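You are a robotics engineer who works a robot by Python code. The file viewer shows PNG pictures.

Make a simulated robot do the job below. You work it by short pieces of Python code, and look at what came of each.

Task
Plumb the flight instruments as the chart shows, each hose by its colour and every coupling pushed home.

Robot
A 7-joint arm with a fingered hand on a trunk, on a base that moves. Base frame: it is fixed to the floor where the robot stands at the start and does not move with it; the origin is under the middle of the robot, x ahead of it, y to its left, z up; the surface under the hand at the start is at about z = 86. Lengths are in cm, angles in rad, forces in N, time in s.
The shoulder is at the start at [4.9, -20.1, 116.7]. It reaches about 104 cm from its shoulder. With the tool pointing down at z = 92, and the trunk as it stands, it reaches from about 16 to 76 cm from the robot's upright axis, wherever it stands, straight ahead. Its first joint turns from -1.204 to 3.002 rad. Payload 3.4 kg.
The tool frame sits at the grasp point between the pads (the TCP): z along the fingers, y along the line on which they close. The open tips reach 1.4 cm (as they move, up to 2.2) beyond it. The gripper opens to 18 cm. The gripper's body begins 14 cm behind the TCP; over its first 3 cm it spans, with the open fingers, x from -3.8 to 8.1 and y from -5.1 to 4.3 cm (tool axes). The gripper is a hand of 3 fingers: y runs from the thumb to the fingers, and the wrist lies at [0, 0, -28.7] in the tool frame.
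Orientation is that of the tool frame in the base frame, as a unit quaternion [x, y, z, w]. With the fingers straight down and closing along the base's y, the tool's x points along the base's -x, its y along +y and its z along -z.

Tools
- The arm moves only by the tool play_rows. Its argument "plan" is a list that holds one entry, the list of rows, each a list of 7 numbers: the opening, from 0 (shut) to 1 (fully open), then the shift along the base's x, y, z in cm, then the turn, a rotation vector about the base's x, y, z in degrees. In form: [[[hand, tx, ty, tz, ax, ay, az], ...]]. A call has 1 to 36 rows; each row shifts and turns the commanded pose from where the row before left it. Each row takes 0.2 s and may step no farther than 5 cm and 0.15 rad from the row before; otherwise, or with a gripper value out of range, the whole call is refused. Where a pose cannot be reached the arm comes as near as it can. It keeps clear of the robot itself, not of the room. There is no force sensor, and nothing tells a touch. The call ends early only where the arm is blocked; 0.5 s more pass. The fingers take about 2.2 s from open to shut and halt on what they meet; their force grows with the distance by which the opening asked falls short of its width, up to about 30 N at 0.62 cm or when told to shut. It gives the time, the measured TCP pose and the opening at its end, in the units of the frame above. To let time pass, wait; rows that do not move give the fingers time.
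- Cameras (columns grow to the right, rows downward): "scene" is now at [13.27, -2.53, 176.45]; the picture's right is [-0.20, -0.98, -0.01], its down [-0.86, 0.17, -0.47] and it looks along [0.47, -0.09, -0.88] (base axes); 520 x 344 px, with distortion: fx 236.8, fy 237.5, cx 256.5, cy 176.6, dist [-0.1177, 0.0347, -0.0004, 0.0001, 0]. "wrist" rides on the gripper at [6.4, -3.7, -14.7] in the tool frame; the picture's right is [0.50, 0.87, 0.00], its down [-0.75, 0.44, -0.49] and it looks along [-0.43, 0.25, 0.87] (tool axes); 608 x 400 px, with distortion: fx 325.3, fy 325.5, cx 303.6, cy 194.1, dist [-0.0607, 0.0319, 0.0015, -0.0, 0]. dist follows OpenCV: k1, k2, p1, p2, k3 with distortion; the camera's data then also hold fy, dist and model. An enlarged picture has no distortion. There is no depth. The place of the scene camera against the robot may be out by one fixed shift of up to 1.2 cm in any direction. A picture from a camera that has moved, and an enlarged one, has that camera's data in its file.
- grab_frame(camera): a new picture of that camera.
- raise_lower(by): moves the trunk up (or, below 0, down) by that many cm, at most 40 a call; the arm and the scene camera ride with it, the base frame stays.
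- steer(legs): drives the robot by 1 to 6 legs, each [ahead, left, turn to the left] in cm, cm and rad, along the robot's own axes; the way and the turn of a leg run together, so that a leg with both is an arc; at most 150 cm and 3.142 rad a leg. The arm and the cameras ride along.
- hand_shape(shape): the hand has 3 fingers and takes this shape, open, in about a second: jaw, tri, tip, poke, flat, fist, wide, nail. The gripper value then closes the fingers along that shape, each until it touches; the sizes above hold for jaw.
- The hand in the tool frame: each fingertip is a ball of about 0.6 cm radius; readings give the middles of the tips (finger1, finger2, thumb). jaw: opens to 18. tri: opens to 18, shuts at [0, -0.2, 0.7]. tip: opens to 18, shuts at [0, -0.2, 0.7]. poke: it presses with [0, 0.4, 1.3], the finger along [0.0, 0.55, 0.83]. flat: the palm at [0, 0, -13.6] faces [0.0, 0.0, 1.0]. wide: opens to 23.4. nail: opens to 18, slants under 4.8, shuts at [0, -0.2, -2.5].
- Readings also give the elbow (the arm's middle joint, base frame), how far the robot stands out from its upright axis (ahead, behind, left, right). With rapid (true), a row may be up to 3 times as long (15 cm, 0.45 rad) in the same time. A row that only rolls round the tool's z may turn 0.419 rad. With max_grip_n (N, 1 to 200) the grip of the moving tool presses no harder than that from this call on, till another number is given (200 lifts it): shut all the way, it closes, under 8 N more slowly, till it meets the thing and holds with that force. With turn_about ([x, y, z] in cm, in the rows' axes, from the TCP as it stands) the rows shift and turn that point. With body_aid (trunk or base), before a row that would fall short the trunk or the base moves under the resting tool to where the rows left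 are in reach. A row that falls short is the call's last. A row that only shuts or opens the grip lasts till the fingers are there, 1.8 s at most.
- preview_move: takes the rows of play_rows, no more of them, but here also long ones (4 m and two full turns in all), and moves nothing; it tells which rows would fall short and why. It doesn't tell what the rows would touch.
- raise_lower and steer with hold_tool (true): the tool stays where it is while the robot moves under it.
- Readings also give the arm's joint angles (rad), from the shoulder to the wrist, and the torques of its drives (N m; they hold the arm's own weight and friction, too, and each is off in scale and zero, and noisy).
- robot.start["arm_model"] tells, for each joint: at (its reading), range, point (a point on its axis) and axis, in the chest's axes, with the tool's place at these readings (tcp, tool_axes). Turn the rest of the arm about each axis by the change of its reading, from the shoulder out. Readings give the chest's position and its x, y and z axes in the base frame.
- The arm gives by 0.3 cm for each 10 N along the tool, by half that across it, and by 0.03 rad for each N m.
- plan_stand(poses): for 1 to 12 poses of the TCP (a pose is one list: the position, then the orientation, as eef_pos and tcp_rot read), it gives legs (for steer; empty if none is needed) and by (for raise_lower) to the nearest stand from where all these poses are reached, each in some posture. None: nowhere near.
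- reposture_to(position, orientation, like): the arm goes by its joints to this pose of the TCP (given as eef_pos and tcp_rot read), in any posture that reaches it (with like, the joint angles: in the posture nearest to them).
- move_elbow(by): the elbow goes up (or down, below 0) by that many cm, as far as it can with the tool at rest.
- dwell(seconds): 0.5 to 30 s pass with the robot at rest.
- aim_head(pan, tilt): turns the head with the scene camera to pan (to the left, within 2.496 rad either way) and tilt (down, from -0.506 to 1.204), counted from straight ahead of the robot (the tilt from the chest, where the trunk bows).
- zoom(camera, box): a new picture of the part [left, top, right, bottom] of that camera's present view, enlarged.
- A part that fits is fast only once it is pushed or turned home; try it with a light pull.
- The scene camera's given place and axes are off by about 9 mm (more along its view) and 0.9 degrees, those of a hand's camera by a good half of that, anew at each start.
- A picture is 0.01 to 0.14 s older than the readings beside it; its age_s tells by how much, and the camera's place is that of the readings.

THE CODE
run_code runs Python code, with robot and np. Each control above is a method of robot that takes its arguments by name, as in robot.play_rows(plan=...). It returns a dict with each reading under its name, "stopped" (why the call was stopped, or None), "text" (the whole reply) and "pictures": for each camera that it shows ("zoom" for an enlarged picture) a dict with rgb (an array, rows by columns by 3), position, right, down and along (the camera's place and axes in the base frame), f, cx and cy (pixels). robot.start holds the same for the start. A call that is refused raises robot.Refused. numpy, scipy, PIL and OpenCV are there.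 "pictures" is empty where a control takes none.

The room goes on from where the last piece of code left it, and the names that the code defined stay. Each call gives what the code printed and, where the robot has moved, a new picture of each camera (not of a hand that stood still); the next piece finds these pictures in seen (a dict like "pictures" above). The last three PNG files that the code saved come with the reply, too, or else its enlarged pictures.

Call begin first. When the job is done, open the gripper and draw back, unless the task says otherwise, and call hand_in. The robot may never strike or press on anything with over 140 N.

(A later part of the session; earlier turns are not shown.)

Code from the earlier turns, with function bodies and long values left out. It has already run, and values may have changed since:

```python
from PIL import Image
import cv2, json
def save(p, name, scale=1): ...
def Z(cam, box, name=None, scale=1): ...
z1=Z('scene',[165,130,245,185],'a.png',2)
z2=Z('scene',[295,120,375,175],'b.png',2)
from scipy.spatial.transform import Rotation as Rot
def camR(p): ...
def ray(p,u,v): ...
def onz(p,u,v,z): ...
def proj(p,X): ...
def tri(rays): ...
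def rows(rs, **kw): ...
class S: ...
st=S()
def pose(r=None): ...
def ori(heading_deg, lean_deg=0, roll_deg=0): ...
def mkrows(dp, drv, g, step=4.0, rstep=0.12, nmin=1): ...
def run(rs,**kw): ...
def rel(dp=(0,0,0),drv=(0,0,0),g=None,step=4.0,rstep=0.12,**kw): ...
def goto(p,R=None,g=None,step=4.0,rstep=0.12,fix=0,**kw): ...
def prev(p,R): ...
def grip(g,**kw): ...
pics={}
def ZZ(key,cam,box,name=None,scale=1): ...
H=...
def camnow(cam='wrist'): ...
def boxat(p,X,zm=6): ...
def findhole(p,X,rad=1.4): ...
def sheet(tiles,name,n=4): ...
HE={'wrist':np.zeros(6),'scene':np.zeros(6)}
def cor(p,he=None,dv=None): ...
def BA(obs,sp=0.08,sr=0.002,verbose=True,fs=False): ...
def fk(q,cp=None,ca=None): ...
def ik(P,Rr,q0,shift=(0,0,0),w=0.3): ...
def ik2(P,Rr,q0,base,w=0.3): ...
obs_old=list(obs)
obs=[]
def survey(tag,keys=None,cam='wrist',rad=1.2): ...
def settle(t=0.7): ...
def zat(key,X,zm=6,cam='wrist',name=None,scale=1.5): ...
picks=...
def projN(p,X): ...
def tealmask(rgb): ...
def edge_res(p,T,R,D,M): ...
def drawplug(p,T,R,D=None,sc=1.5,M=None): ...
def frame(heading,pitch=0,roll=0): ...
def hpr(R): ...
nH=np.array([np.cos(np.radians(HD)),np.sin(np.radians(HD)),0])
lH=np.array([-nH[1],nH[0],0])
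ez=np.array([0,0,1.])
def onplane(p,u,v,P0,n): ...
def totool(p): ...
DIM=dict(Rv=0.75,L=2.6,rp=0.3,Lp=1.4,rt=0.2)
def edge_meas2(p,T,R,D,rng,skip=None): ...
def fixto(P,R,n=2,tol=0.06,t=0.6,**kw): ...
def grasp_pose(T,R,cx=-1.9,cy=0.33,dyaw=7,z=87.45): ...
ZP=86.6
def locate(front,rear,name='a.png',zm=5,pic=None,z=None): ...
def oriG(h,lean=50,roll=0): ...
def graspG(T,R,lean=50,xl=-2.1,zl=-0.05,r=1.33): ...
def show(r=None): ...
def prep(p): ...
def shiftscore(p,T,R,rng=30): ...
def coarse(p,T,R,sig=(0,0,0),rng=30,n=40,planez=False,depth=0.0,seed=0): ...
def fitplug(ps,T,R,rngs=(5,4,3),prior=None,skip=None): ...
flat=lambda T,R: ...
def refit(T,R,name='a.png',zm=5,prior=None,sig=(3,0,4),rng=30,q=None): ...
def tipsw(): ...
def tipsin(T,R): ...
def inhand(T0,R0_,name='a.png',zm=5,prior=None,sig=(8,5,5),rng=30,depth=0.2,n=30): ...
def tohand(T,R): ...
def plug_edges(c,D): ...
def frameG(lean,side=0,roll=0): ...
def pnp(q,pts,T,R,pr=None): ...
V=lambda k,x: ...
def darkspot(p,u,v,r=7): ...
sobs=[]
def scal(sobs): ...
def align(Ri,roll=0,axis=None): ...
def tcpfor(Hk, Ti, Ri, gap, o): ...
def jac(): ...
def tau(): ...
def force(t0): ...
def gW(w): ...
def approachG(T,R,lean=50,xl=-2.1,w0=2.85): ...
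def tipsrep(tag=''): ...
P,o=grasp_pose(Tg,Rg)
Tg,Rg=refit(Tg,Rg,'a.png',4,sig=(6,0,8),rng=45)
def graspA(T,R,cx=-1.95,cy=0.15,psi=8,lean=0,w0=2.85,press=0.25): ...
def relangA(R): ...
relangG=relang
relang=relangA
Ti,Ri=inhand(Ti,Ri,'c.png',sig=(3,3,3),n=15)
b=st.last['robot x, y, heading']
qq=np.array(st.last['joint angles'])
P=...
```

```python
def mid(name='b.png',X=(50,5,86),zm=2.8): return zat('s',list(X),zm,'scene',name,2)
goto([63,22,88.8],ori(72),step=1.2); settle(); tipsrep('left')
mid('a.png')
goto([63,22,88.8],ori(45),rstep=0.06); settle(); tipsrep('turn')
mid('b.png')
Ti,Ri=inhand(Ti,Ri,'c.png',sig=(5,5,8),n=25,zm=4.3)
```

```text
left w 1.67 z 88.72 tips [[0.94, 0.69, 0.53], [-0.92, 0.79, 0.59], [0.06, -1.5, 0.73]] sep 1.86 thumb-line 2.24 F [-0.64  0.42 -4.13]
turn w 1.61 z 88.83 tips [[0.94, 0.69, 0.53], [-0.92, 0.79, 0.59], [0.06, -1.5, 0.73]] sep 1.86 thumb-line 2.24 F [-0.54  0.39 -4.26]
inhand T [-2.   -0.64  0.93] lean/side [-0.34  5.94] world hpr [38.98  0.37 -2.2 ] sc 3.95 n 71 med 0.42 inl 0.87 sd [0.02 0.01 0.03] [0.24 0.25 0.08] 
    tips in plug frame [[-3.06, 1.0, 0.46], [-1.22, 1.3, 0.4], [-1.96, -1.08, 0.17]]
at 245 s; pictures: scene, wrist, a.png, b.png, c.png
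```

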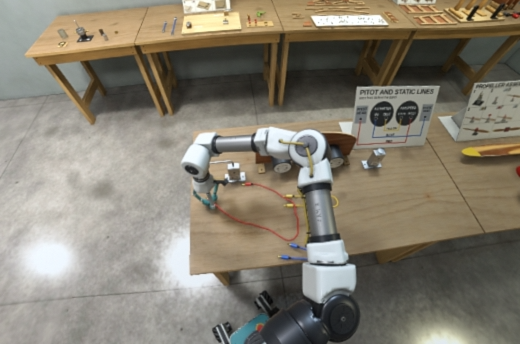

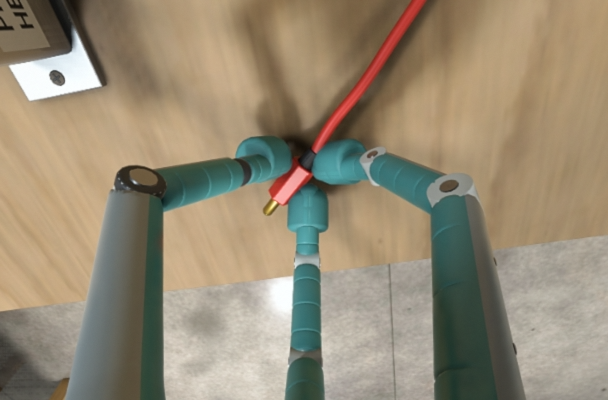

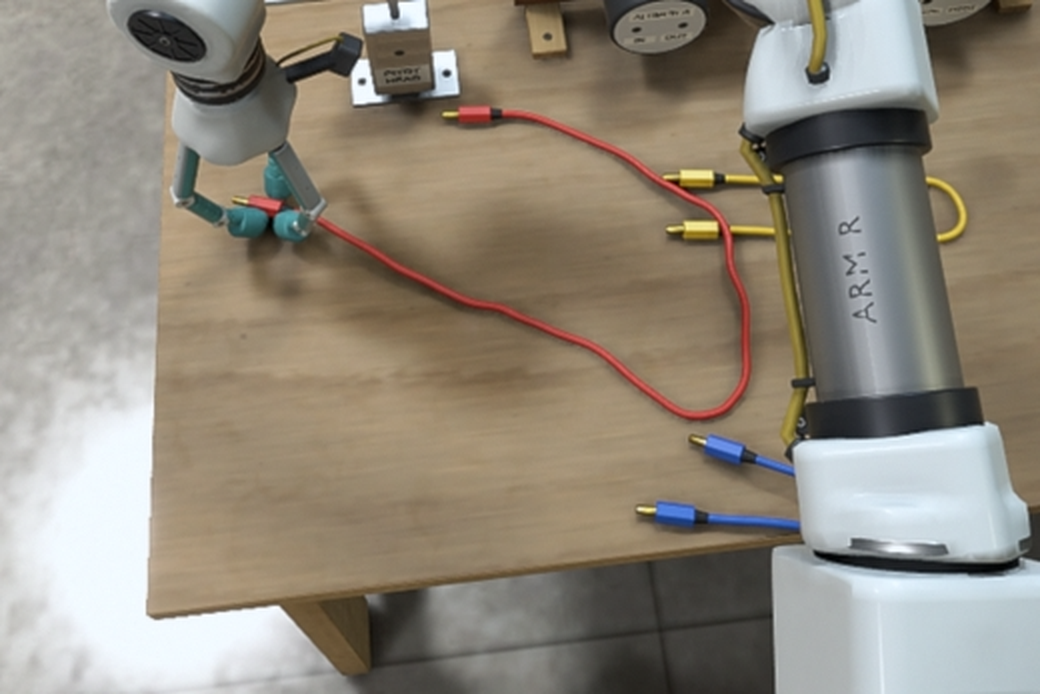

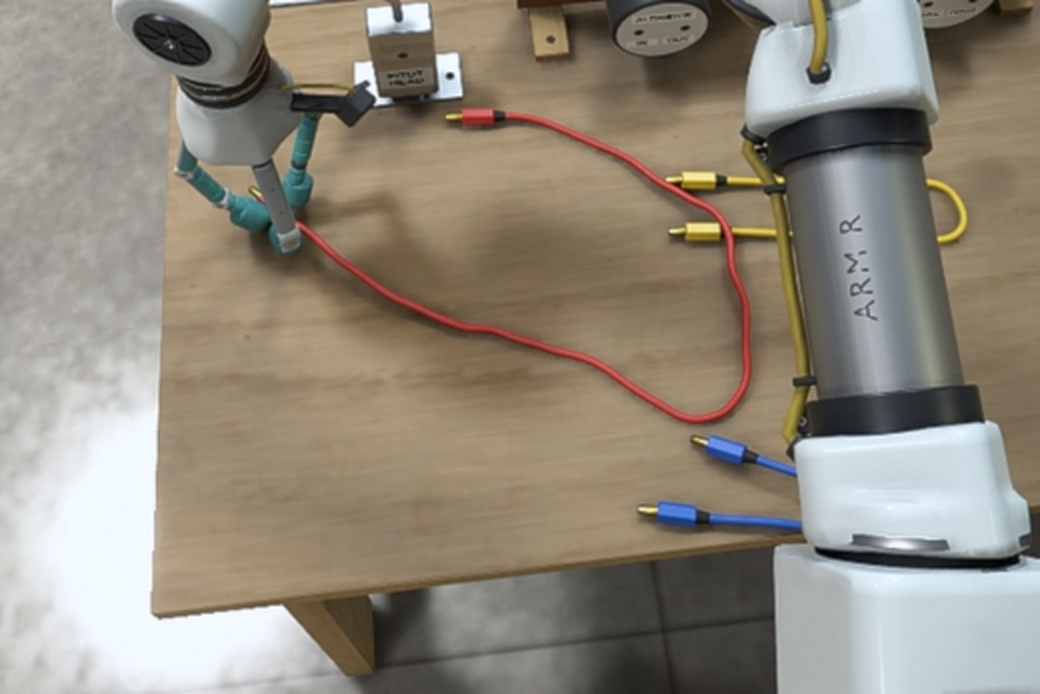

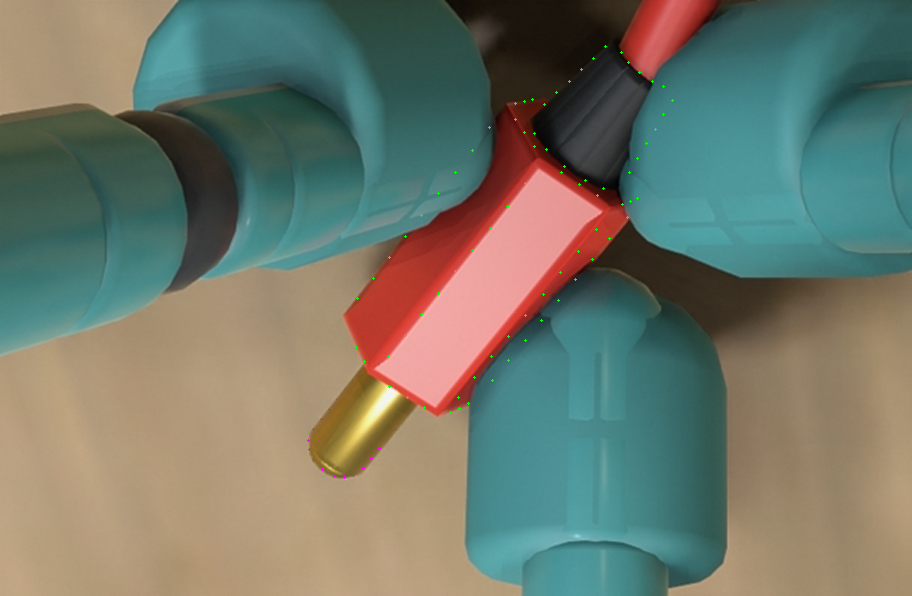

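```python
z1c=dict(z1); z1c['cam']='scene'; z1c['tcp']=pose(); z1c=cor(z1c)
def loc(X,k='ph'): d=np.array(X)-H[k]; return np.array([d@nH,d@lH,d[2]])
a=onplane(z1c,417/2,272/2,H['ph'],nH); b_=onplane(z1c,570/2,261/2,H['ph'],nH); print('front top',loc(a),loc(b_))
c=onz(z1c,418/2,209/2,a[2]); print('back',loc(c)); tb=onz(z1c,492/2,237/2,a[2]); print('tube base',loc(tb))
print('bend',loc(onplane(z1c,440/2,172/2,tb,nH)),'tip',loc(onplane(z1c,90/2,199/2,tb,nH)))
z2c=dict(z2); z2c['cam']='scene'; z2c['tcp']=pose(); z2c=cor(z2c)
a=onplane(z2c,722/2,246/2,H['sv'],nH); print('sv top',loc(a,'sv'),loc(onplane(z2c,864/2,236/2,H['sv'],nH),'sv'),loc(onplane(z2c,795/2,190/2,H['sv']+nH*1.6,nH),'sv'))
print('air rim top',loc(onplane(z2c,185/2,268/2,H['sP'],nH),'sP'),'panel',loc(onz(z2c,395/2,246/2,86),'sP'),)
w=camnow(); qw=totool(cor(w)); save(w,'a.png',2)
ex=np.array([1.,0,0]); n1=np.array([0.5,-0.866,0])
print('thumb distal',onplane(qw,245,171,np.zeros(3),ex),'knuckle',onplane(qw,141,177,ex*0.75,ex))
for nm,uv,off in [('f1 distal',(374,153),0.6),('f1 knuckle',(451,183),0.75)]:
    X=onplane(qw,*uv,n1*off,n1); print(nm,X@np.array([0.866,0.5,0]),X[2])
```

```text
front top [0.   2.34 3.  ] [ 0.   -2.65  2.93]
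back [2.54 2.38 3.  ]
tube base [ 1.16 -0.09  3.  ]
bend [1.16 0.79 6.7 ] tip [ 1.16 11.84  6.74]
sv top [-0.    2.57  2.96] [-0.   -2.42  2.87] [ 1.6  -0.2   3.63]
air rim top [0.   2.31 4.18] panel [ 8.42 -9.75 -7.07]
thumb distal [ 0.   -3.25 -1.93] knuckle [ 0.75 -6.23 -6.89]
f1 distal 3.972848352578629 -1.7681845167910808
f1 knuckle 5.709476492485777 -6.640007418496287
at 245 s; pictures: a.png
```

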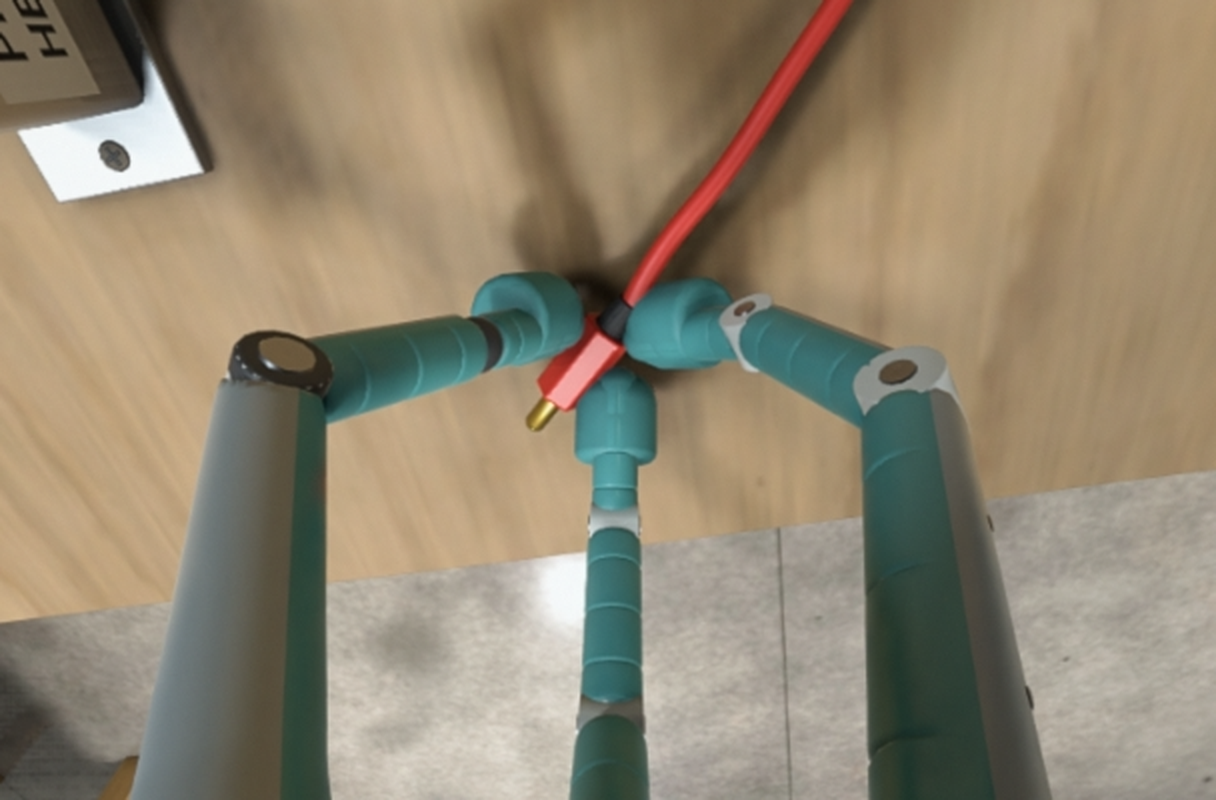

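```python
goto([62.5,20.5,88.6],ori(35),step=0.8,rstep=0.06); settle()
goto([62.5,20.5,87.5],ori(35),step=0.4); settle(); tipsrep('down')
P_,Rw=pose(); Tg=P_+Rw.apply(Ti); Rg=Rw.as_matrix()@Ri; Tg[2]=ZP; Rg=frame(hpr(Rg)[0])
grip(gW(3.2)); settle(); rel([0,0,2.5],step=1); settle()
Tg,Rg=refit(Tg,Rg,'a.png',4,sig=(12,0,8),rng=45)
def oriA(h,lean,psi,roll=0): return ori(h,lean,roll)*Rot.from_euler('z',-psi,degrees=True)
print(prev(pose()[0],oriA(hpr(Rg)[0],17,12)))
```

```text
down w 1.22 z 87.96 tips [[0.44, 0.39, 0.43], [-0.72, 0.68, 0.69], [-0.07, -1.09, 0.71]] sep 1.16 thumb-line 1.62 F [ 1.2  -0.06  7.75]
plug [65.04 20.65 86.63] [ 38.65  -1.6  -34.59] sc 1.07 36 med 1.59 inl 0.42 sd [0.01 0.02 0.04] [0.83 0.59 0.23]
every row is in reach
fingertips at the last pose, as now bent (base frame): [[60.7, 19.9, 88.6], [62.9, 22.7, 89.8], [64.4, 19.1, 89.4]]
at 253 s; pictures: scene, wrist, a.png
```

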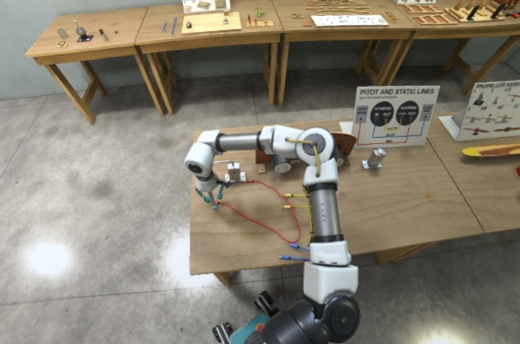

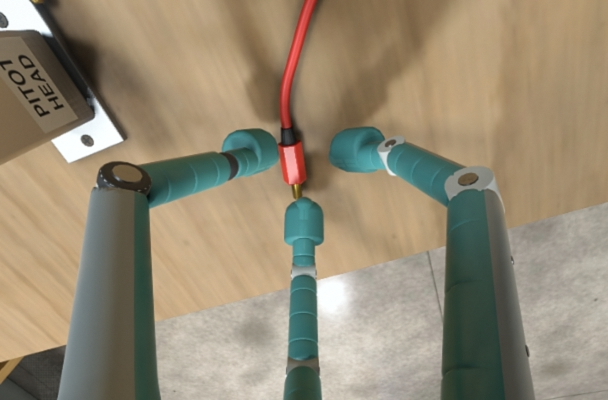

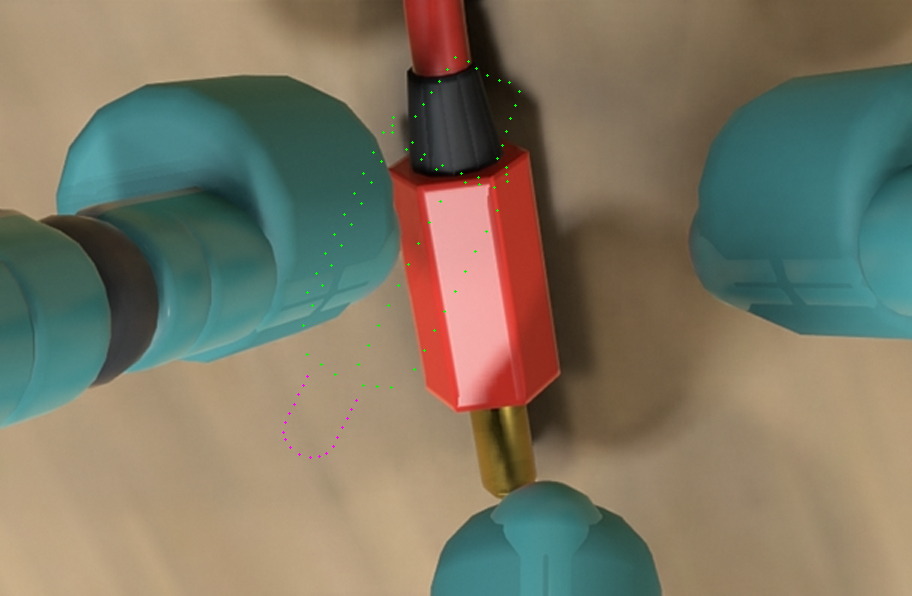

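```python
grip(0.55); rel([0,0,8])
obs_u=list(obs); obs=[]; T=[]
views=[([60,12,99],oriA(10,25,0)),([61,10,97],oriG(15,45)),([62,11,96],oriG(-5,50)),([62,8,97],oriG(-5,35,-25)),([61,4,97],oriG(20,55,20)),
       ([60,-6,96],oriG(-5,50)),([59,-10,97],oriG(25,40,0)),([59,-12,96],oriG(-10,58,-20)),([57,-14,99],oriA(15,20,0)),([57,-30,96],oriG(-5,50)),([57,-36,97],oriG(20,40,15)),([56,-44,97],oriG(-10,50,-15)),([56,-54,96],oriG(-5,50)),([54,-50,100],oriA(-10,20,0))]
for i,(P,o) in enumerate(views):
    t=prev(P,o).split('\n')[0]
    if t.startswith('every'):
        goto(P,o); settle(1.2); print(i,'elbow',st.last['elbow']); T+=survey(f'c{i}',[k for k in H if np.linalg.norm(H[k]-P)<30])
        if st.last['elbow'][2]<100: break
    else: print(i,t)
sheet(T,'a.png',6)
```

```text
0 elbow [42.36, -23.21, 135.4]
c0 ph (array([-0.1 ,  0.05]), 0.597, 0.776)
1 elbow [39.6, -24.99, 137.16]
c1 ph (array([-0.23, -0.18]), 0.524, 0.789)
2 elbow [46.32, -14.94, 135.38]
c2 ph (array([-0.24, -0.13]), 0.593, 0.766)
3 elbow [47.5, -12.27, 134.61]
c3 ph None
4 elbow [24.87, -40.69, 109.58]
c4 ph (array([-0.23, -0.25]), 0.419, 0.756)
5 would fall short: row 4, 5 (row 4: joint 4 at its end (1 is at the shoulder); short by 2.1 cm and 0.105 rad; the last pose is in reach with the trunk moved by 5.0 cm; with body_aid the robot looks for a place from which the rows are in reach)
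6 elbow [18.73, -41.54, 107.14]
c6 ph None
c6 aIN (array([-0.15, -0.2 ]), 0.491, 0.822)
c6 aOUT (array([-0.15, -0.21]), 0.547, 0.881)
7 would fall short: row 4, 5, 6, 7 (row 4: joint 1, 4 at its end (1 is at the shoulder); short by 0.2 cm and 0.052 rad; the last pose is in reach with the trunk moved by 10.0 cm; with body_aid the robot looks for a place from which the rows are in reach)
8 elbow [25.26, -40.97, 111.75]
c8 ph (array([-0.04, -0.06]), 0.383, 0.821)
c8 aIN (array([ 0.01, -0.06]), 0.524, 0.748)
c8 aOUT (array([ 0.02, -0.05]), 0.551, 0.753)
9 elbow [3.87, -37.37, 99.82]
c9 aIN (array([-0.18, -0.11]), 0.432, 0.914)
c9 aOUT (array([-0.18, -0.11]), 0.45, 0.871)
c9 sS (array([-0.16, -0.12]), 0.656, 0.819)
c9 sP (array([-0.17, -0.12]), 0.683, 0.915)
at 284 s; pictures: scene, wrist, a.png
```

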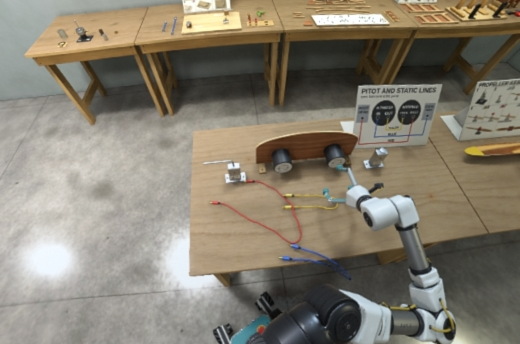

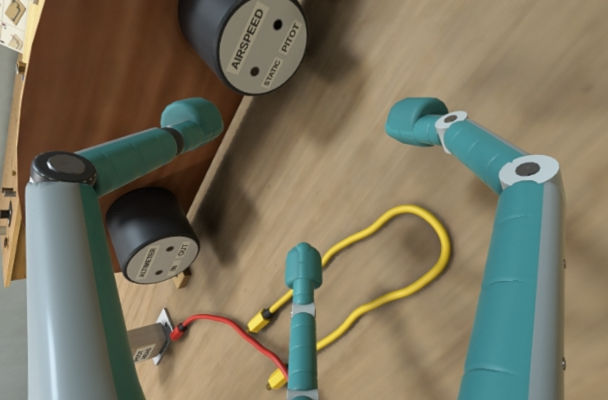

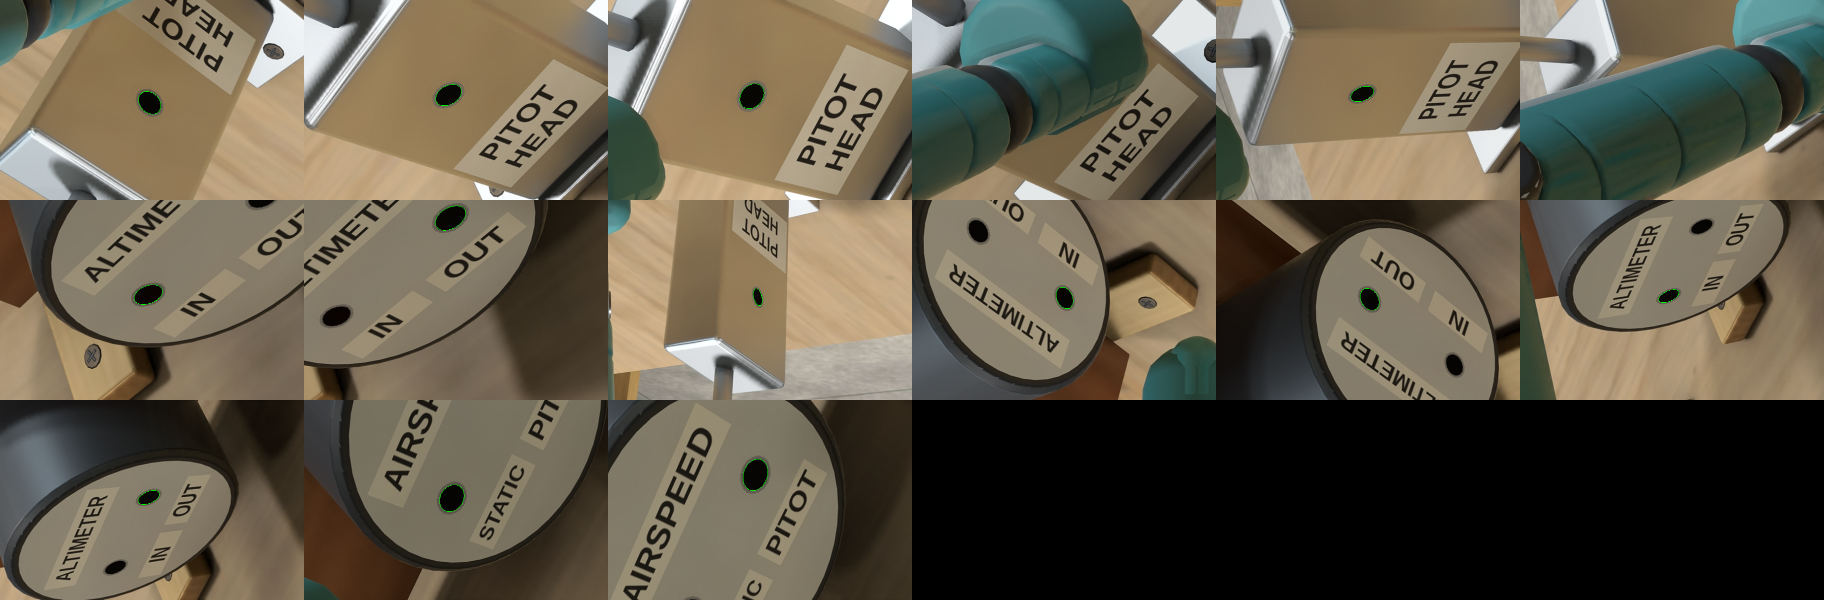

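```python
allobs=obs_old+[o for o in obs_u if o['tag'] in('u3',)]+obs
he,Hn,DV=BA(allobs,sp=0.08,sr=0.002); HE['wrist']=he; H.update(Hn)
for k in H: print(k,H[k]@nH,H[k]@lH)
goto([52,-22,103],oriG(40,40)); settle(); show()
mid('a.png',(45,-3,86),3.2)
```

```text
he [ 0.11  0.01 -1.08] [ 0.21 -0.21 -0.36] sd [0.07 0.09 0.09] [0.14 0.11 0.09] fs 2.9981076429451155e-11 9.999999830871885e-07 cost 10.190147124729073 n 41
aIN [70.64 -8.75 93.14] [0.07 0.05 0.09]
aOUT [ 70.31 -12.52  93.14] [0.07 0.05 0.08]
ph [72.33 10.2  93.14] [0.09 0.07 0.1 ]
sP [ 68.2  -36.37  93.15] [0.07 0.05 0.08]
sS [ 68.52 -32.59  93.16] [0.07 0.05 0.08]
sv [ 66.51 -55.35  93.17] [0.1  0.07 0.1 ]
pix rms 0.16584832743861114 0.47895304653752646
   c0 [-0.02  0.04 -0.01] [0.01 0.01 0.02]
   c1 [ 0.   -0.02 -0.01] [-0.    0.   -0.01]
   c2 [-0.01 -0.02 -0.02] [-0.    0.01 -0.01]
   c4 [-0.06  0.04 -0.02] [0.   0.01 0.03]
   c6 [0.01 0.02 0.01] [ 0.   -0.01  0.01]
   c8 [ 0.03 -0.02  0.07] [-0.01 -0.04  0.03]
   c9 [ 0.01 -0.01 -0.01] [-0.03  0.01 -0.01]
   u3 [ 0.02 -0.04  0.01] [-0.01 -0.01 -0.02]
   v1 [0.03 0.   0.08] [ 0.02 -0.08  0.01]
   v3 [ 0.02  0.01 -0.03] [ 0.03  0.01 -0.02]
   v4 [ 0.03 -0.03 -0.04] [ 0.02  0.01 -0.01]
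   v5 [-0.13  0.02  0.08] [ 0.05 -0.02  0.05]
   v6 [ 0.05 -0.01 -0.09] [-0.03  0.03 -0.09]
   v7 [-0.   -0.02 -0.  ] [-0.01  0.   -0.01]
   v8 [-0.01  0.01 -0.05] [-0.05  0.04 -0.05]
   v9 [-0.01  0.01  0.04] [-0.04 -0.02  0.09]
ph 71.16724944138325 16.468296203331413
aIN 71.13243345632998 -2.5622509469657104
aOUT 71.13258789024907 -6.347346499213316
sS 71.10461651250506 -26.49764778374976
sP 71.10693875878114 -30.284703000159055
sv 71.07961000802396 -49.34776244200408
t 286.3 p [ 51.77 -22.11 103.09] zt head 40.1 lean 40.1 side 0.1 w 10.01 tips [[4.82, 2.81, 0.81], [-4.8, 2.8, 0.8], [-0.01, -5.63, 0.78]] q [-0.846, 0.878, 1.574, 2.056, -1.379, 1.562, -0.445] elbow [9.91, -40.46, 103.79]
at 286 s; pictures: scene, wrist, a.png
```

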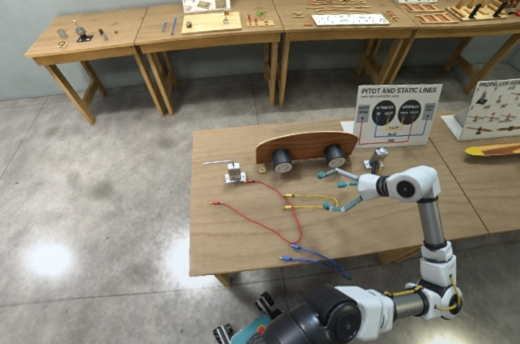

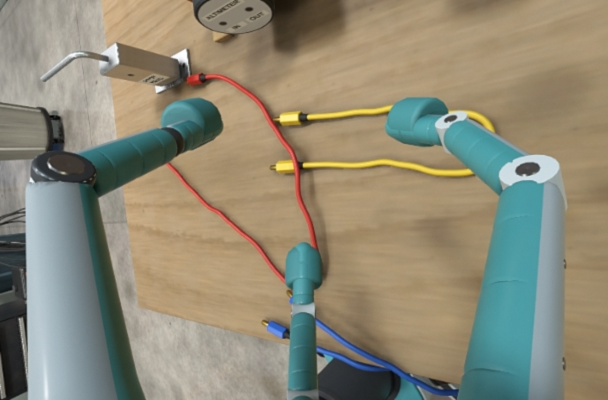

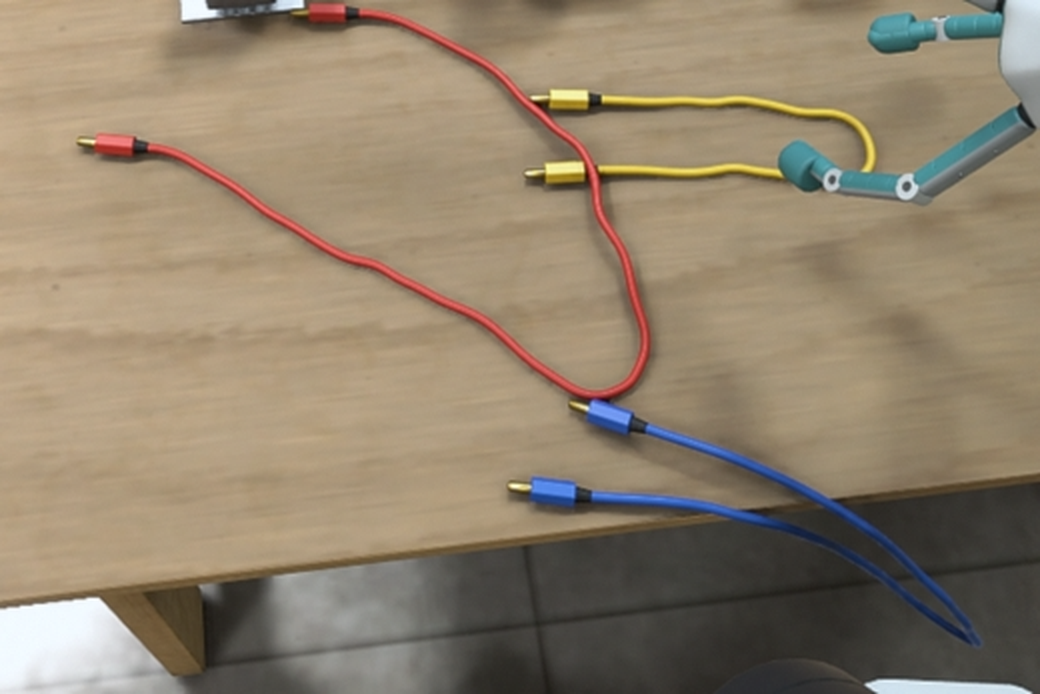

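```python
s0=dict(robot.start['pictures']['scene']); s0['cam']='scene'; s0['tcp']=pose(); s0=cor(s0)
w0=dict(robot.start['pictures']['wrist']); w0['cam']='wrist'; w0['tcp']=pose(); w0=cor(w0)
sn=cor(pics['s'])
print(tri([ray(s0,319,263.5),ray(w0,379,60),ray(sn,978/2,646/2)]))
for uv in [(0,608),(500,552),(1000,480)]: print('edge',onz(sn,uv[0]/2,uv[1]/2-2,86.05))
for uv in [(835,500),(755,513)]: print('cross',onz(sn,uv[0]/2,uv[1]/2,86.35))
def bluepts(p):
    a=p['rgb'].astype(float); m=(a[...,2]>a[...,0]*1.6+10)&(a[...,2]>a[...,1]*1.25); return m
# carve: points blue in all three views
import itertools
gx,gy,gz=np.meshgrid(np.arange(15,42,0.3),np.arange(-40,2,0.3),np.arange(62,88,0.3),indexing='ij'); G=np.c_[gx.ravel(),gy.ravel(),gz.ravel()]
def projD(p,X):
    c=(X-p['position'])@camR(p); x,y=c[:,0]/c[:,2],c[:,1]/c[:,2]; fy=p.get('fy',p['f'])
    if p.get('dist') is not None:
        k=p['dist']; r2=x*x+y*y; f=1+k[0]*r2+k[1]*r2*r2; x,y=x*f+2*k[2]*x*y+k[3]*(r2+2*x*x),y*f+k[2]*(r2+2*y*y)+2*k[3]*x*y
    return np.c_[p['f']*x+p['cx'],fy*y+p['cy']]
ok=np.ones(len(G),bool)
for p in (w0,sn):
    m=cv2.dilate(bluepts(p).astype(np.uint8),np.ones((2,2),np.uint8)); uv=np.rint(projD(p,G)).astype(int); ins=(uv[:,0]>=0)&(uv[:,0]<m.shape[1])&(uv[:,1]>=0)&(uv[:,1]<m.shape[0])
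    ok&=ins; ok[ins]&=m[uv[ins,1],uv[ins,0]]>0
B=G[ok]
for y in np.arange(-12,-38,-2.):
    b=B[np.abs(B[:,1]-y)<0.3]
    if len(b): print(y,'x',b[:,0].min().round(1),b[:,0].max().round(1),'z',b[:,2].min().round(1),b[:,2].max().round(1),np.median(b,0))
qs=[cor(pics[k]) for k in ['r_a','r_b','r_c']]
Pt=np.array([tri([ray(cor(pics[k]),(v[i][0]+.5)/1.5-.5,(v[i][1]+.5)/1.5-.5) for k,v in picks.items()])[0] for i in range(8)]); print(Pt[:,2])
```

```text
(array([ 23.19, -31.03,  69.5 ]), [0.3066547630949765, 0.018315302451497793, 0.32385692090869567])
edge [35.37 30.12 86.05]
edge [32.5   0.97 86.05]
edge [ 30.39 -29.66  86.05]
cross [ 31.04 -19.28  86.35]
cross [ 31.29 -14.35  86.35]
-12.0 x 31.8 35.7 z 77.9 87.8 [ 33.9 -12.1  85.7]
-14.0 x 30.9 34.5 z 79.1 87.8 [ 32.4 -14.2  85.4]
-16.0 x 30.6 33.3 z 79.4 87.8 [ 31.8 -15.7  83.6]
-18.0 x 30.0 32.1 z 80.3 87.5 [ 30.6 -17.8  82.7]
-20.0 x 28.8 30.6 z 77.9 87.5 [ 29.7 -20.2  85.1]
-22.0 x 27.9 29.4 z 76.4 85.4 [ 28.8 -22.   82.4]
-24.0 x 26.4 28.5 z 74.0 82.7 [ 27.6 -24.1  79.1]
-26.0 x 24.9 27.9 z 70.4 80.0 [ 26.1 -25.9  76.1]
-28.0 x 24.0 27.3 z 67.7 77.3 [ 26.4 -28.   73.4]
-30.0 x 23.4 26.1 z 66.5 72.5 [ 24.9 -29.8  70.1]
[87.49 87.57 87.62 87.63 86.96 86.91 87.11 86.93]
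at 286 s; pictures: none, as the robot has not moved
```

```python
HE['scene']=scal([(p,H[k],uv,g) for (p,_,uv,g),k in zip(sobs,['ph','aIN','aOUT','sS','sP','sv','ph','sS','sP','sv'])])
sn=cor(pics['s']); ZP=86.75
A=onz(sn,97/2,143/2,ZP); B=onz(sn,135/2,146/2,ZP); d=A-B; Rg=frame(np.degrees(np.arctan2(d[1],d[0]))); Tg=(A+B)/2+Rg[:,0]*1.3; print(Tg,hpr(Rg))
h=hpr(Rg)[0]; loose=lambda T,R: np.array([(T[2]-ZP)/0.5,hpr(R)[1]/2])
grip(0.4); vs=[]
for nm,P,o in [('a',Tg+[0,0,6],oriA(h,-10,0)),('b',Tg+[0,0,5],oriG(h-30,45)),('c',graspG(Tg,Rg)[0]+[0,0,3],oriG(h,55))]:
    t=prev(P,o).split('\n')[0]; print(t)
    if not t.startswith('every'): continue
    goto(P+[0,0,3],o); goto(P,o); settle(1.2); print(st.last['elbow'])
    T_,R_=refit(Tg,Rg,nm+'.png',5,prior=loose,sig=(5,0,5),rng=50); vs.append((cor(pics['g']),T_,R_)); Tg,Rg=T_.copy(),frame(hpr(R_)[0]); Tg=onplane(vs[-1][0],*projN(vs[-1][0],T_)[0],np.array([0,0,ZP]),ez)
print(tri([ray(q,*projN(q,T-R[:,0]*1.3)[0]) for q,T,R in vs]))
```

```text
[-0.04 -0.2   0.88] [ 0.14 -0.58 -0.69] [-0.07 -0.01 -0.05] [ 0.1 -0.1  0.   0.1  0.1 -0.  -0.1  0.2 -0.1  0.1  0.1 -0.1 -0.1  0.1  0.2 -0.  -0.  -0.  -0.1 -0.1]
[63.69 21.6  86.75] [73.21 -0.    0.  ]
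would fall short: row 12 (row 12: joint 1, 2 at its end (1 is at the shoulder); short by 1.8 cm and 0.052 rad; another posture of the arm reaches the last pose; with body_aid the robot looks for a place from which the rows are in reach)
every row is in reach
[44.94, -24.1, 127.49]
plug [63.95 21.72 86.64] [72.43  0.83  2.72] sc 4.55 97 med 0.37 inl 0.82 sd [0.   0.02 0.03] [0.19 0.18 0.04]
every row is in reach
[40.11, -32.62, 118.95]
plug [63.72 21.74 86.65] [72.11  0.69 -2.65] sc 4.96 86 med 0.42 inl 0.83 sd [0.   0.03 0.03] [0.17 0.19 0.09]
(array([63.47, 20.15, 87.17]), [0.07491520334906084, 0.07491520334908672])
at 298 s; pictures: scene, wrist, b.png, c.png
```

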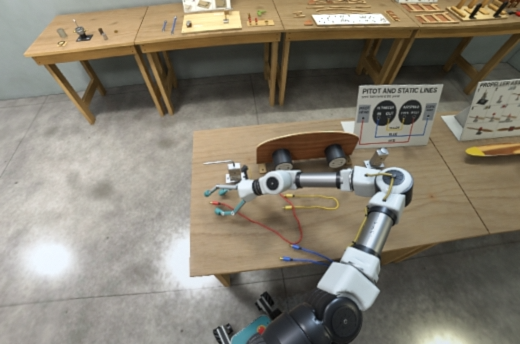

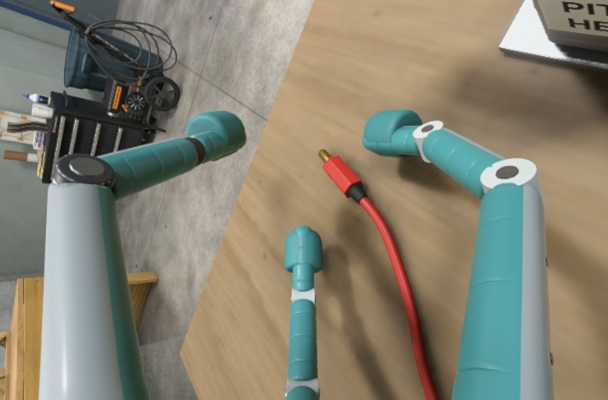

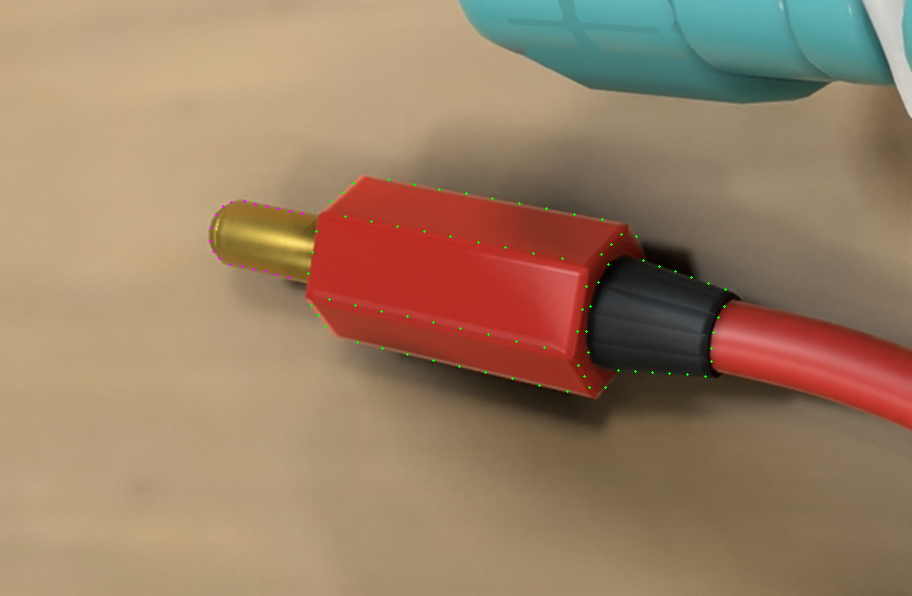

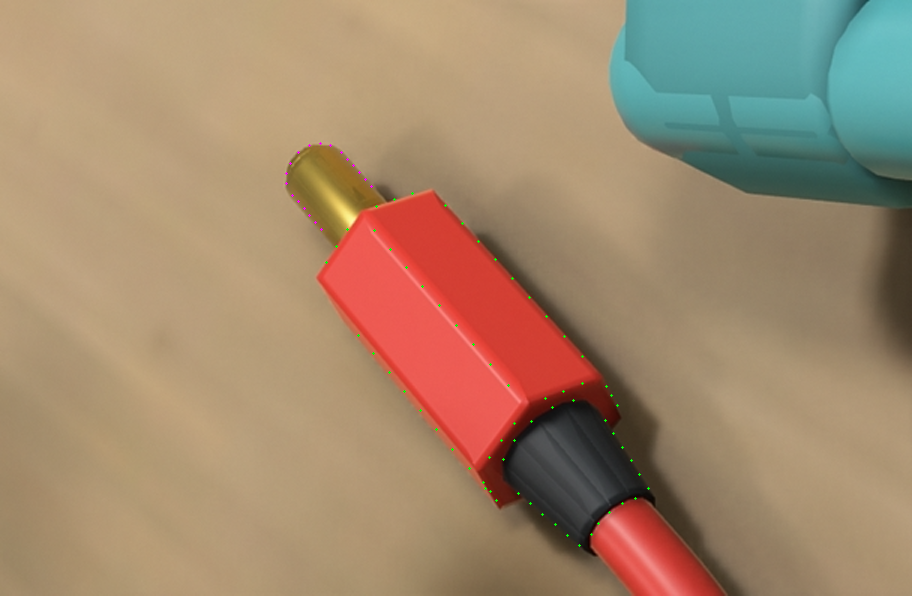

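```python
q1,T_,R_=vs[-1]
def scenefit(T,R,name=None,rng=12,skip=None):
    q=cor(zat('s',T,6,'scene')); u,v=projN(q,T-R[:,0]*0.8)[0]; k=4; r=50
    l,t=int(max(0,u-r)),int(max(0,v-r)); crop=cv2.resize(q['rgb'][t:t+2*r,l:l+2*r],None,fx=k,fy=k,interpolation=cv2.INTER_CUBIC)
    q2={kk:vv for kk,vv in q.items() if not kk.startswith('_')}; q2.update(rgb=crop,f=q['f']*k,cx=(q['cx']-l+.5)*k-.5,cy=(q['cy']-t+.5)*k-.5)
    sc,sh=shiftscore(q2,T,R,rng*k); T2=onplane(q2,*(projN(q2,T)[0]+sh),T,q2['along'])
    if name: Image.fromarray(drawplug(q2,T2,R,sc=2)).save(name)
    return q2,T2,sc
q2,T2,sc=scenefit(T_,R_,'a.png'); print(sc,T2-T_, tri([ray(q1,*projN(q1,T_)[0]),ray(q2,*projN(q2,T2)[0])]))
pp=zat('s2',H['ph'],6,'scene'); qq=cor(pp); uv=proj(qq,H['ph']); print(uv,darkspot(qq,*uv))
```

```text
4.131647888776103 [ 0.09 -0.07  0.07] (array([63.75, 21.65, 86.79]), [0.02266533579903851, 0.022665335799008205])
[263.29 173.19] [263.45 173.09]
at 298 s; pictures: a.png
```

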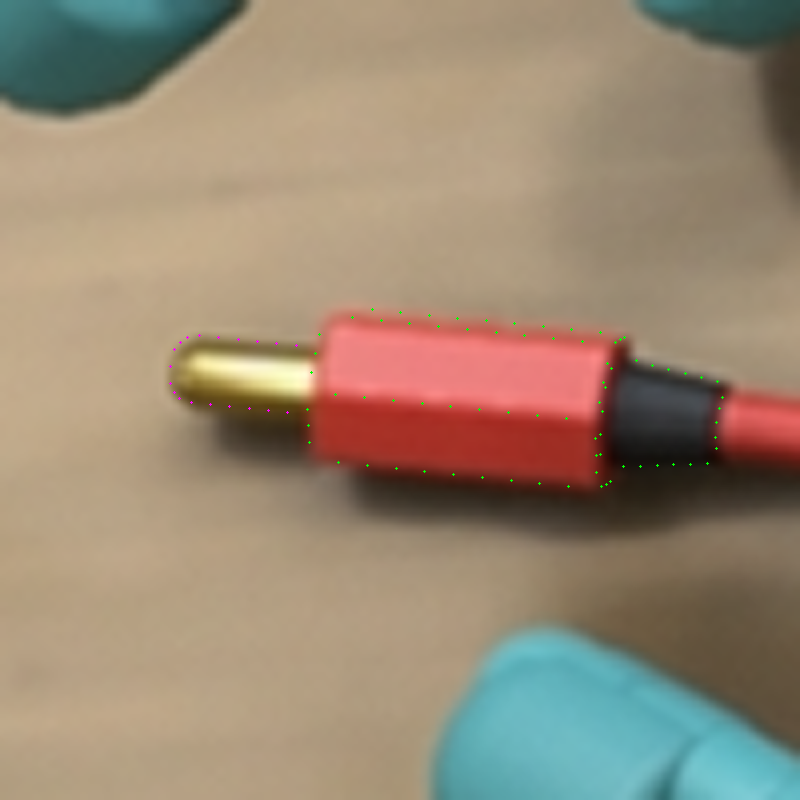

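```python
ZP=86.78
for k in ('Rv','L','rp','Lp','rt','c0','c1','Lc'): DIM[k]=float(DIM[k])*0.99
relang=relangG
flat=lambda T,R: np.array([(T[2]-ZP)/0.08,hpr(R)[1]/2])
Tg,Rg=refit(np.array([63.75,21.65,86.79]),R_,None,q=q1,prior=loose)
def quick(T0,R0_,name=None,zm=5,ahead=0.0,rng=25,n=6,prior=None,verbose=True):
    P,Rw=pose(); Rm=Rw.as_matrix()
    if not hasattr(st,'w0'): st.w0=totool(cor(camnow()))
    b=boxat(st.w0,T0+R0_[:,0]*(ahead-1.2),zm); p=ZZ('ih','wrist',b); qw=cor(p); q=totool(qw)
    sc,T,R=coarse(q,T0,R0_,(3,2,2),rng,n=n)
    pr=prior or (lambda T_,R_: np.array([((T_-T0)@q['along'])/0.3]))
    T,R,_,info=fitplug([q],T,R,prior=pr)
    st.q=q; st.qw=qw; st.info=info; st.sc=sc
    if name: Image.fromarray(drawplug(q,T,R)).save(name)
    if verbose: print('t %.1f w %.2f'%(st.last['t'],st.last['grip_width']),'T',T,'lean/side',np.array(relang(R)).round(1),'world hpr',hpr(Rm@R).round(1),'sc %.2f n %d inl %.2f'%(sc,info['n'],info['inl']),'tips',np.array([R.T@(np.array(t)-T) for t in st.last['fingertips']]).round(2).tolist())
    return T,R
def takeG(T,R,lean=55,xl=-2.15,F=3.5,w0=2.85):
    t0=approachG(T,R,lean,xl,w0); s_=np.sin(np.radians(lean))
    rel([0,0,-0.25*(w0-2.1)*s_],g=gW(2.1),max_grip_n=F); settle(0.5); print(st.last['grip_width'],tipsin(T,R),force(t0))
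    rel([0,0,-0.12],g=gW(1.5)); rel(); settle(0.5); print(st.last['grip_width'],tipsin(T,R),force(t0))
    rel([0,0,-0.05],g=gW(1.0)); rel(); settle(0.5); print(st.last['grip_width'],tipsin(T,R),force(t0))
    return t0
Rg=frame(hpr(Rg)[0])
t0=takeG(Tg,Rg)
Ti,Ri=quick(*tohand(Tg,Rg),'a.png')
rel([0,0,0.6],step=0.3); rel([0,0,1.4],step=0.7); settle(0.5)
Ti,Ri=quick(Ti,Ri,'b.png')
```

```text
plug [63.75 21.59 86.83] [72.14  0.61 -2.68] sc 4.94 86 med 0.43 inl 0.81 sd [0.   0.03 0.03] [0.17 0.19 0.09]
above [[-2.51, -1.8, 0.33], [-2.44, 1.78, 0.34], [-0.65, -0.07, 2.88]]
down [63.16 19.14 87.9 ] [[-2.45, -1.92, -0.06], [-2.42, 1.6, -0.17], [-0.73, -0.26, 2.41]] [-1.83 -2.89  6.1 ]
1.95 [[-2.35, -1.52, -0.14], [-2.39, 1.29, -0.15], [-0.97, -0.1, 1.81]] [0.18 0.31 3.77]
1.61 [[-2.17, -1.41, -0.08], [-2.07, 1.17, -0.04], [-1.01, -0.16, 1.64]] [1.   2.81 4.18]
1.4 [[-2.11, -1.29, -0.2], [-2.08, 1.15, -0.24], [-1.39, -0.03, 1.03]] [0.7  0.43 0.63]
t 314.6 w 1.40 T [ 0.11 -1.04  2.41] lean/side [54.1  0.2] world hpr [72.3  0.6 -0.8] sc 3.16 n 43 inl 0.91 tips [[-2.23, -1.09, -0.18], [-2.18, 1.35, -0.18], [-1.49, 0.15, 1.06]]
t 317.0 w 1.40 T [-0.07 -0.91  2.6 ] lean/side [52.1  0.2] world hpr [72.3  2.6  0.2] sc 3.09 n 45 inl 0.96 tips [[-2.31, -1.27, 0.14], [-2.27, 1.17, 0.09], [-1.53, -0.01, 1.33]]
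at 317 s; pictures: scene, wrist, a.png, b.png
```

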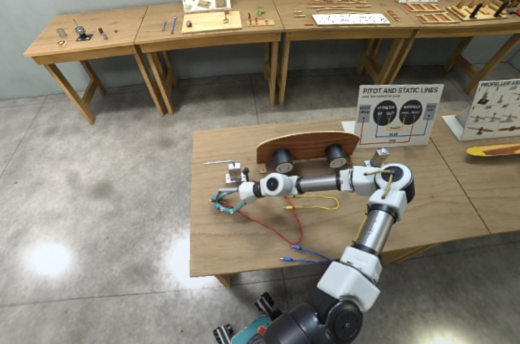

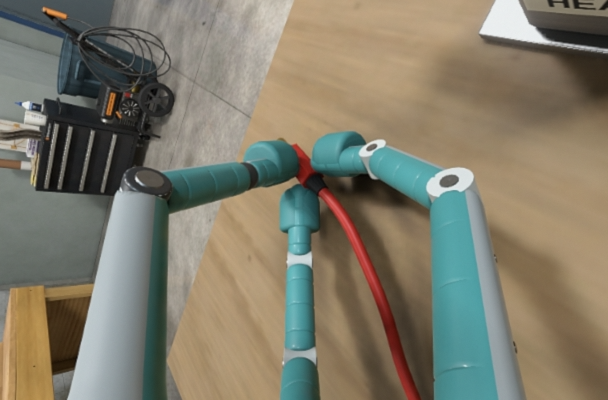

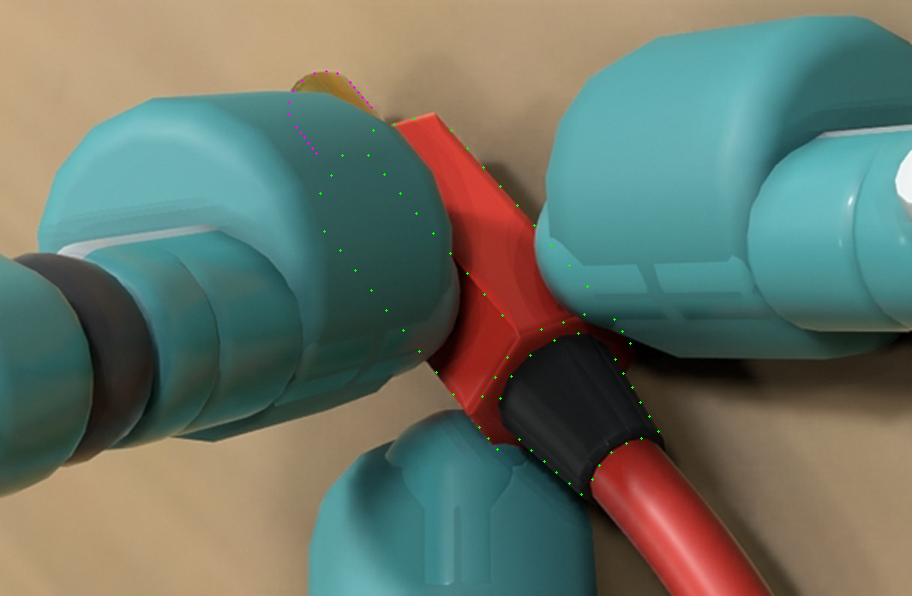

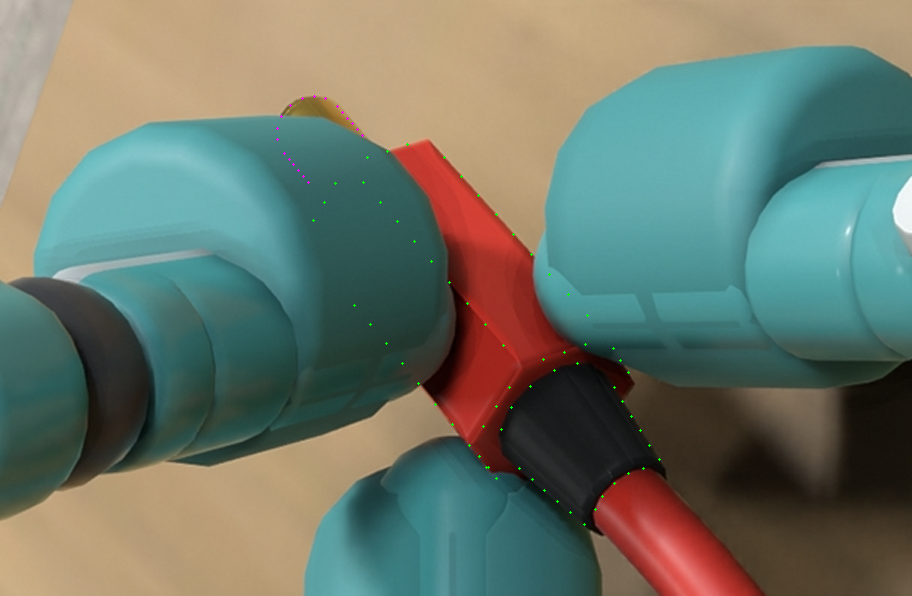

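```python
def fprior(T0,along):
    tp=np.array(st.last['fingertips'])
    def f(T,R):
        a=R[:,0]; up=np.array([0,-1.,0]); up-=a*(up@a); up/=np.linalg.norm(up); l=np.cross(up,a)
        return np.array([((T-T0)@along)/0.25,((tp[2]-T)@up-1.15)/0.06,(((tp[0]+tp[1])/2-T)@l-0.07)/0.08])
    return f
def qk(T0,R0_,name=None,**kw): return quick(T0,R0_,name,prior=fprior(T0,st.w0['along']),**kw)
def holeerr(k,Ti,Ri,name=None,verbose=True):
    P,Rw=pose(); Hk=H[k]; b=boxat(st.w0,Rw.inv().apply(Hk-P),6); q=cor(ZZ('hole','wrist',b)); f=findhole(q,Hk,0.8)
    Hm=Hk if not f else onplane(q,f[1],f[2],Hk,nH)
    tip=P+Rw.apply(Ti+Ri[:,0]*DIM['Lp']); d=Hm-tip; e=np.array([d@nH,d@lH,d[2]])
    if verbose: print('   hole found',bool(f),'off',loc(Hm,k),' hole-tip (gap,left,up)',e)
    if name:
        im=drawplug(q,P+Rw.apply(Ti),Rw.as_matrix()@Ri)
        if f: cv2.ellipse(im,((f[1]*1.5+.25,f[2]*1.5+.25),(f[3]*1.5,f[4]*1.5),f[5]),(0,255,255),1)
        Image.fromarray(im).save(name)
    return e,Hm
def path(ways,step=1.6,rstep=0.09):
    p0,Rc=pose(); rs=[]
    for P,R in ways:
        rs+=mkrows(np.array(P)-p0,(R*Rc.inv()).as_rotvec(),st.g,step,rstep); p0,Rc=np.array(P,float),R
    return rs
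def gopath(ways,**kw):
    rs=path(ways,**kw); t=robot.preview_move(plan=[[list(map(float,x)) for x in rs[:36]]])['text'].split('\n')[0]
    if not t.startswith('every'): print(t); return False
    run(rs); return True
o=align(Ri); P=tcpfor(H['ph'],Ti,Ri,2.5,o); print(P)
if gopath([([63,15,93.3],oriG(35,50)),(P,o)]):
    settle(0.5); show()
    Ti,Ri=qk(Ti,Ri,'a.png'); e,Hm=holeerr('ph',Ti,Ri,'b.png')
```

```text
[65.85 10.71 94.02]
would fall short: row 13 (row 13: joint 2, 4 at its end (1 is at the shoulder); short by 0.3 cm and 0.052 rad; another posture of the arm reaches the last pose; with body_aid the robot looks for a place from which the rows are in reach)
at 317 s; pictures: scene, wrist
```

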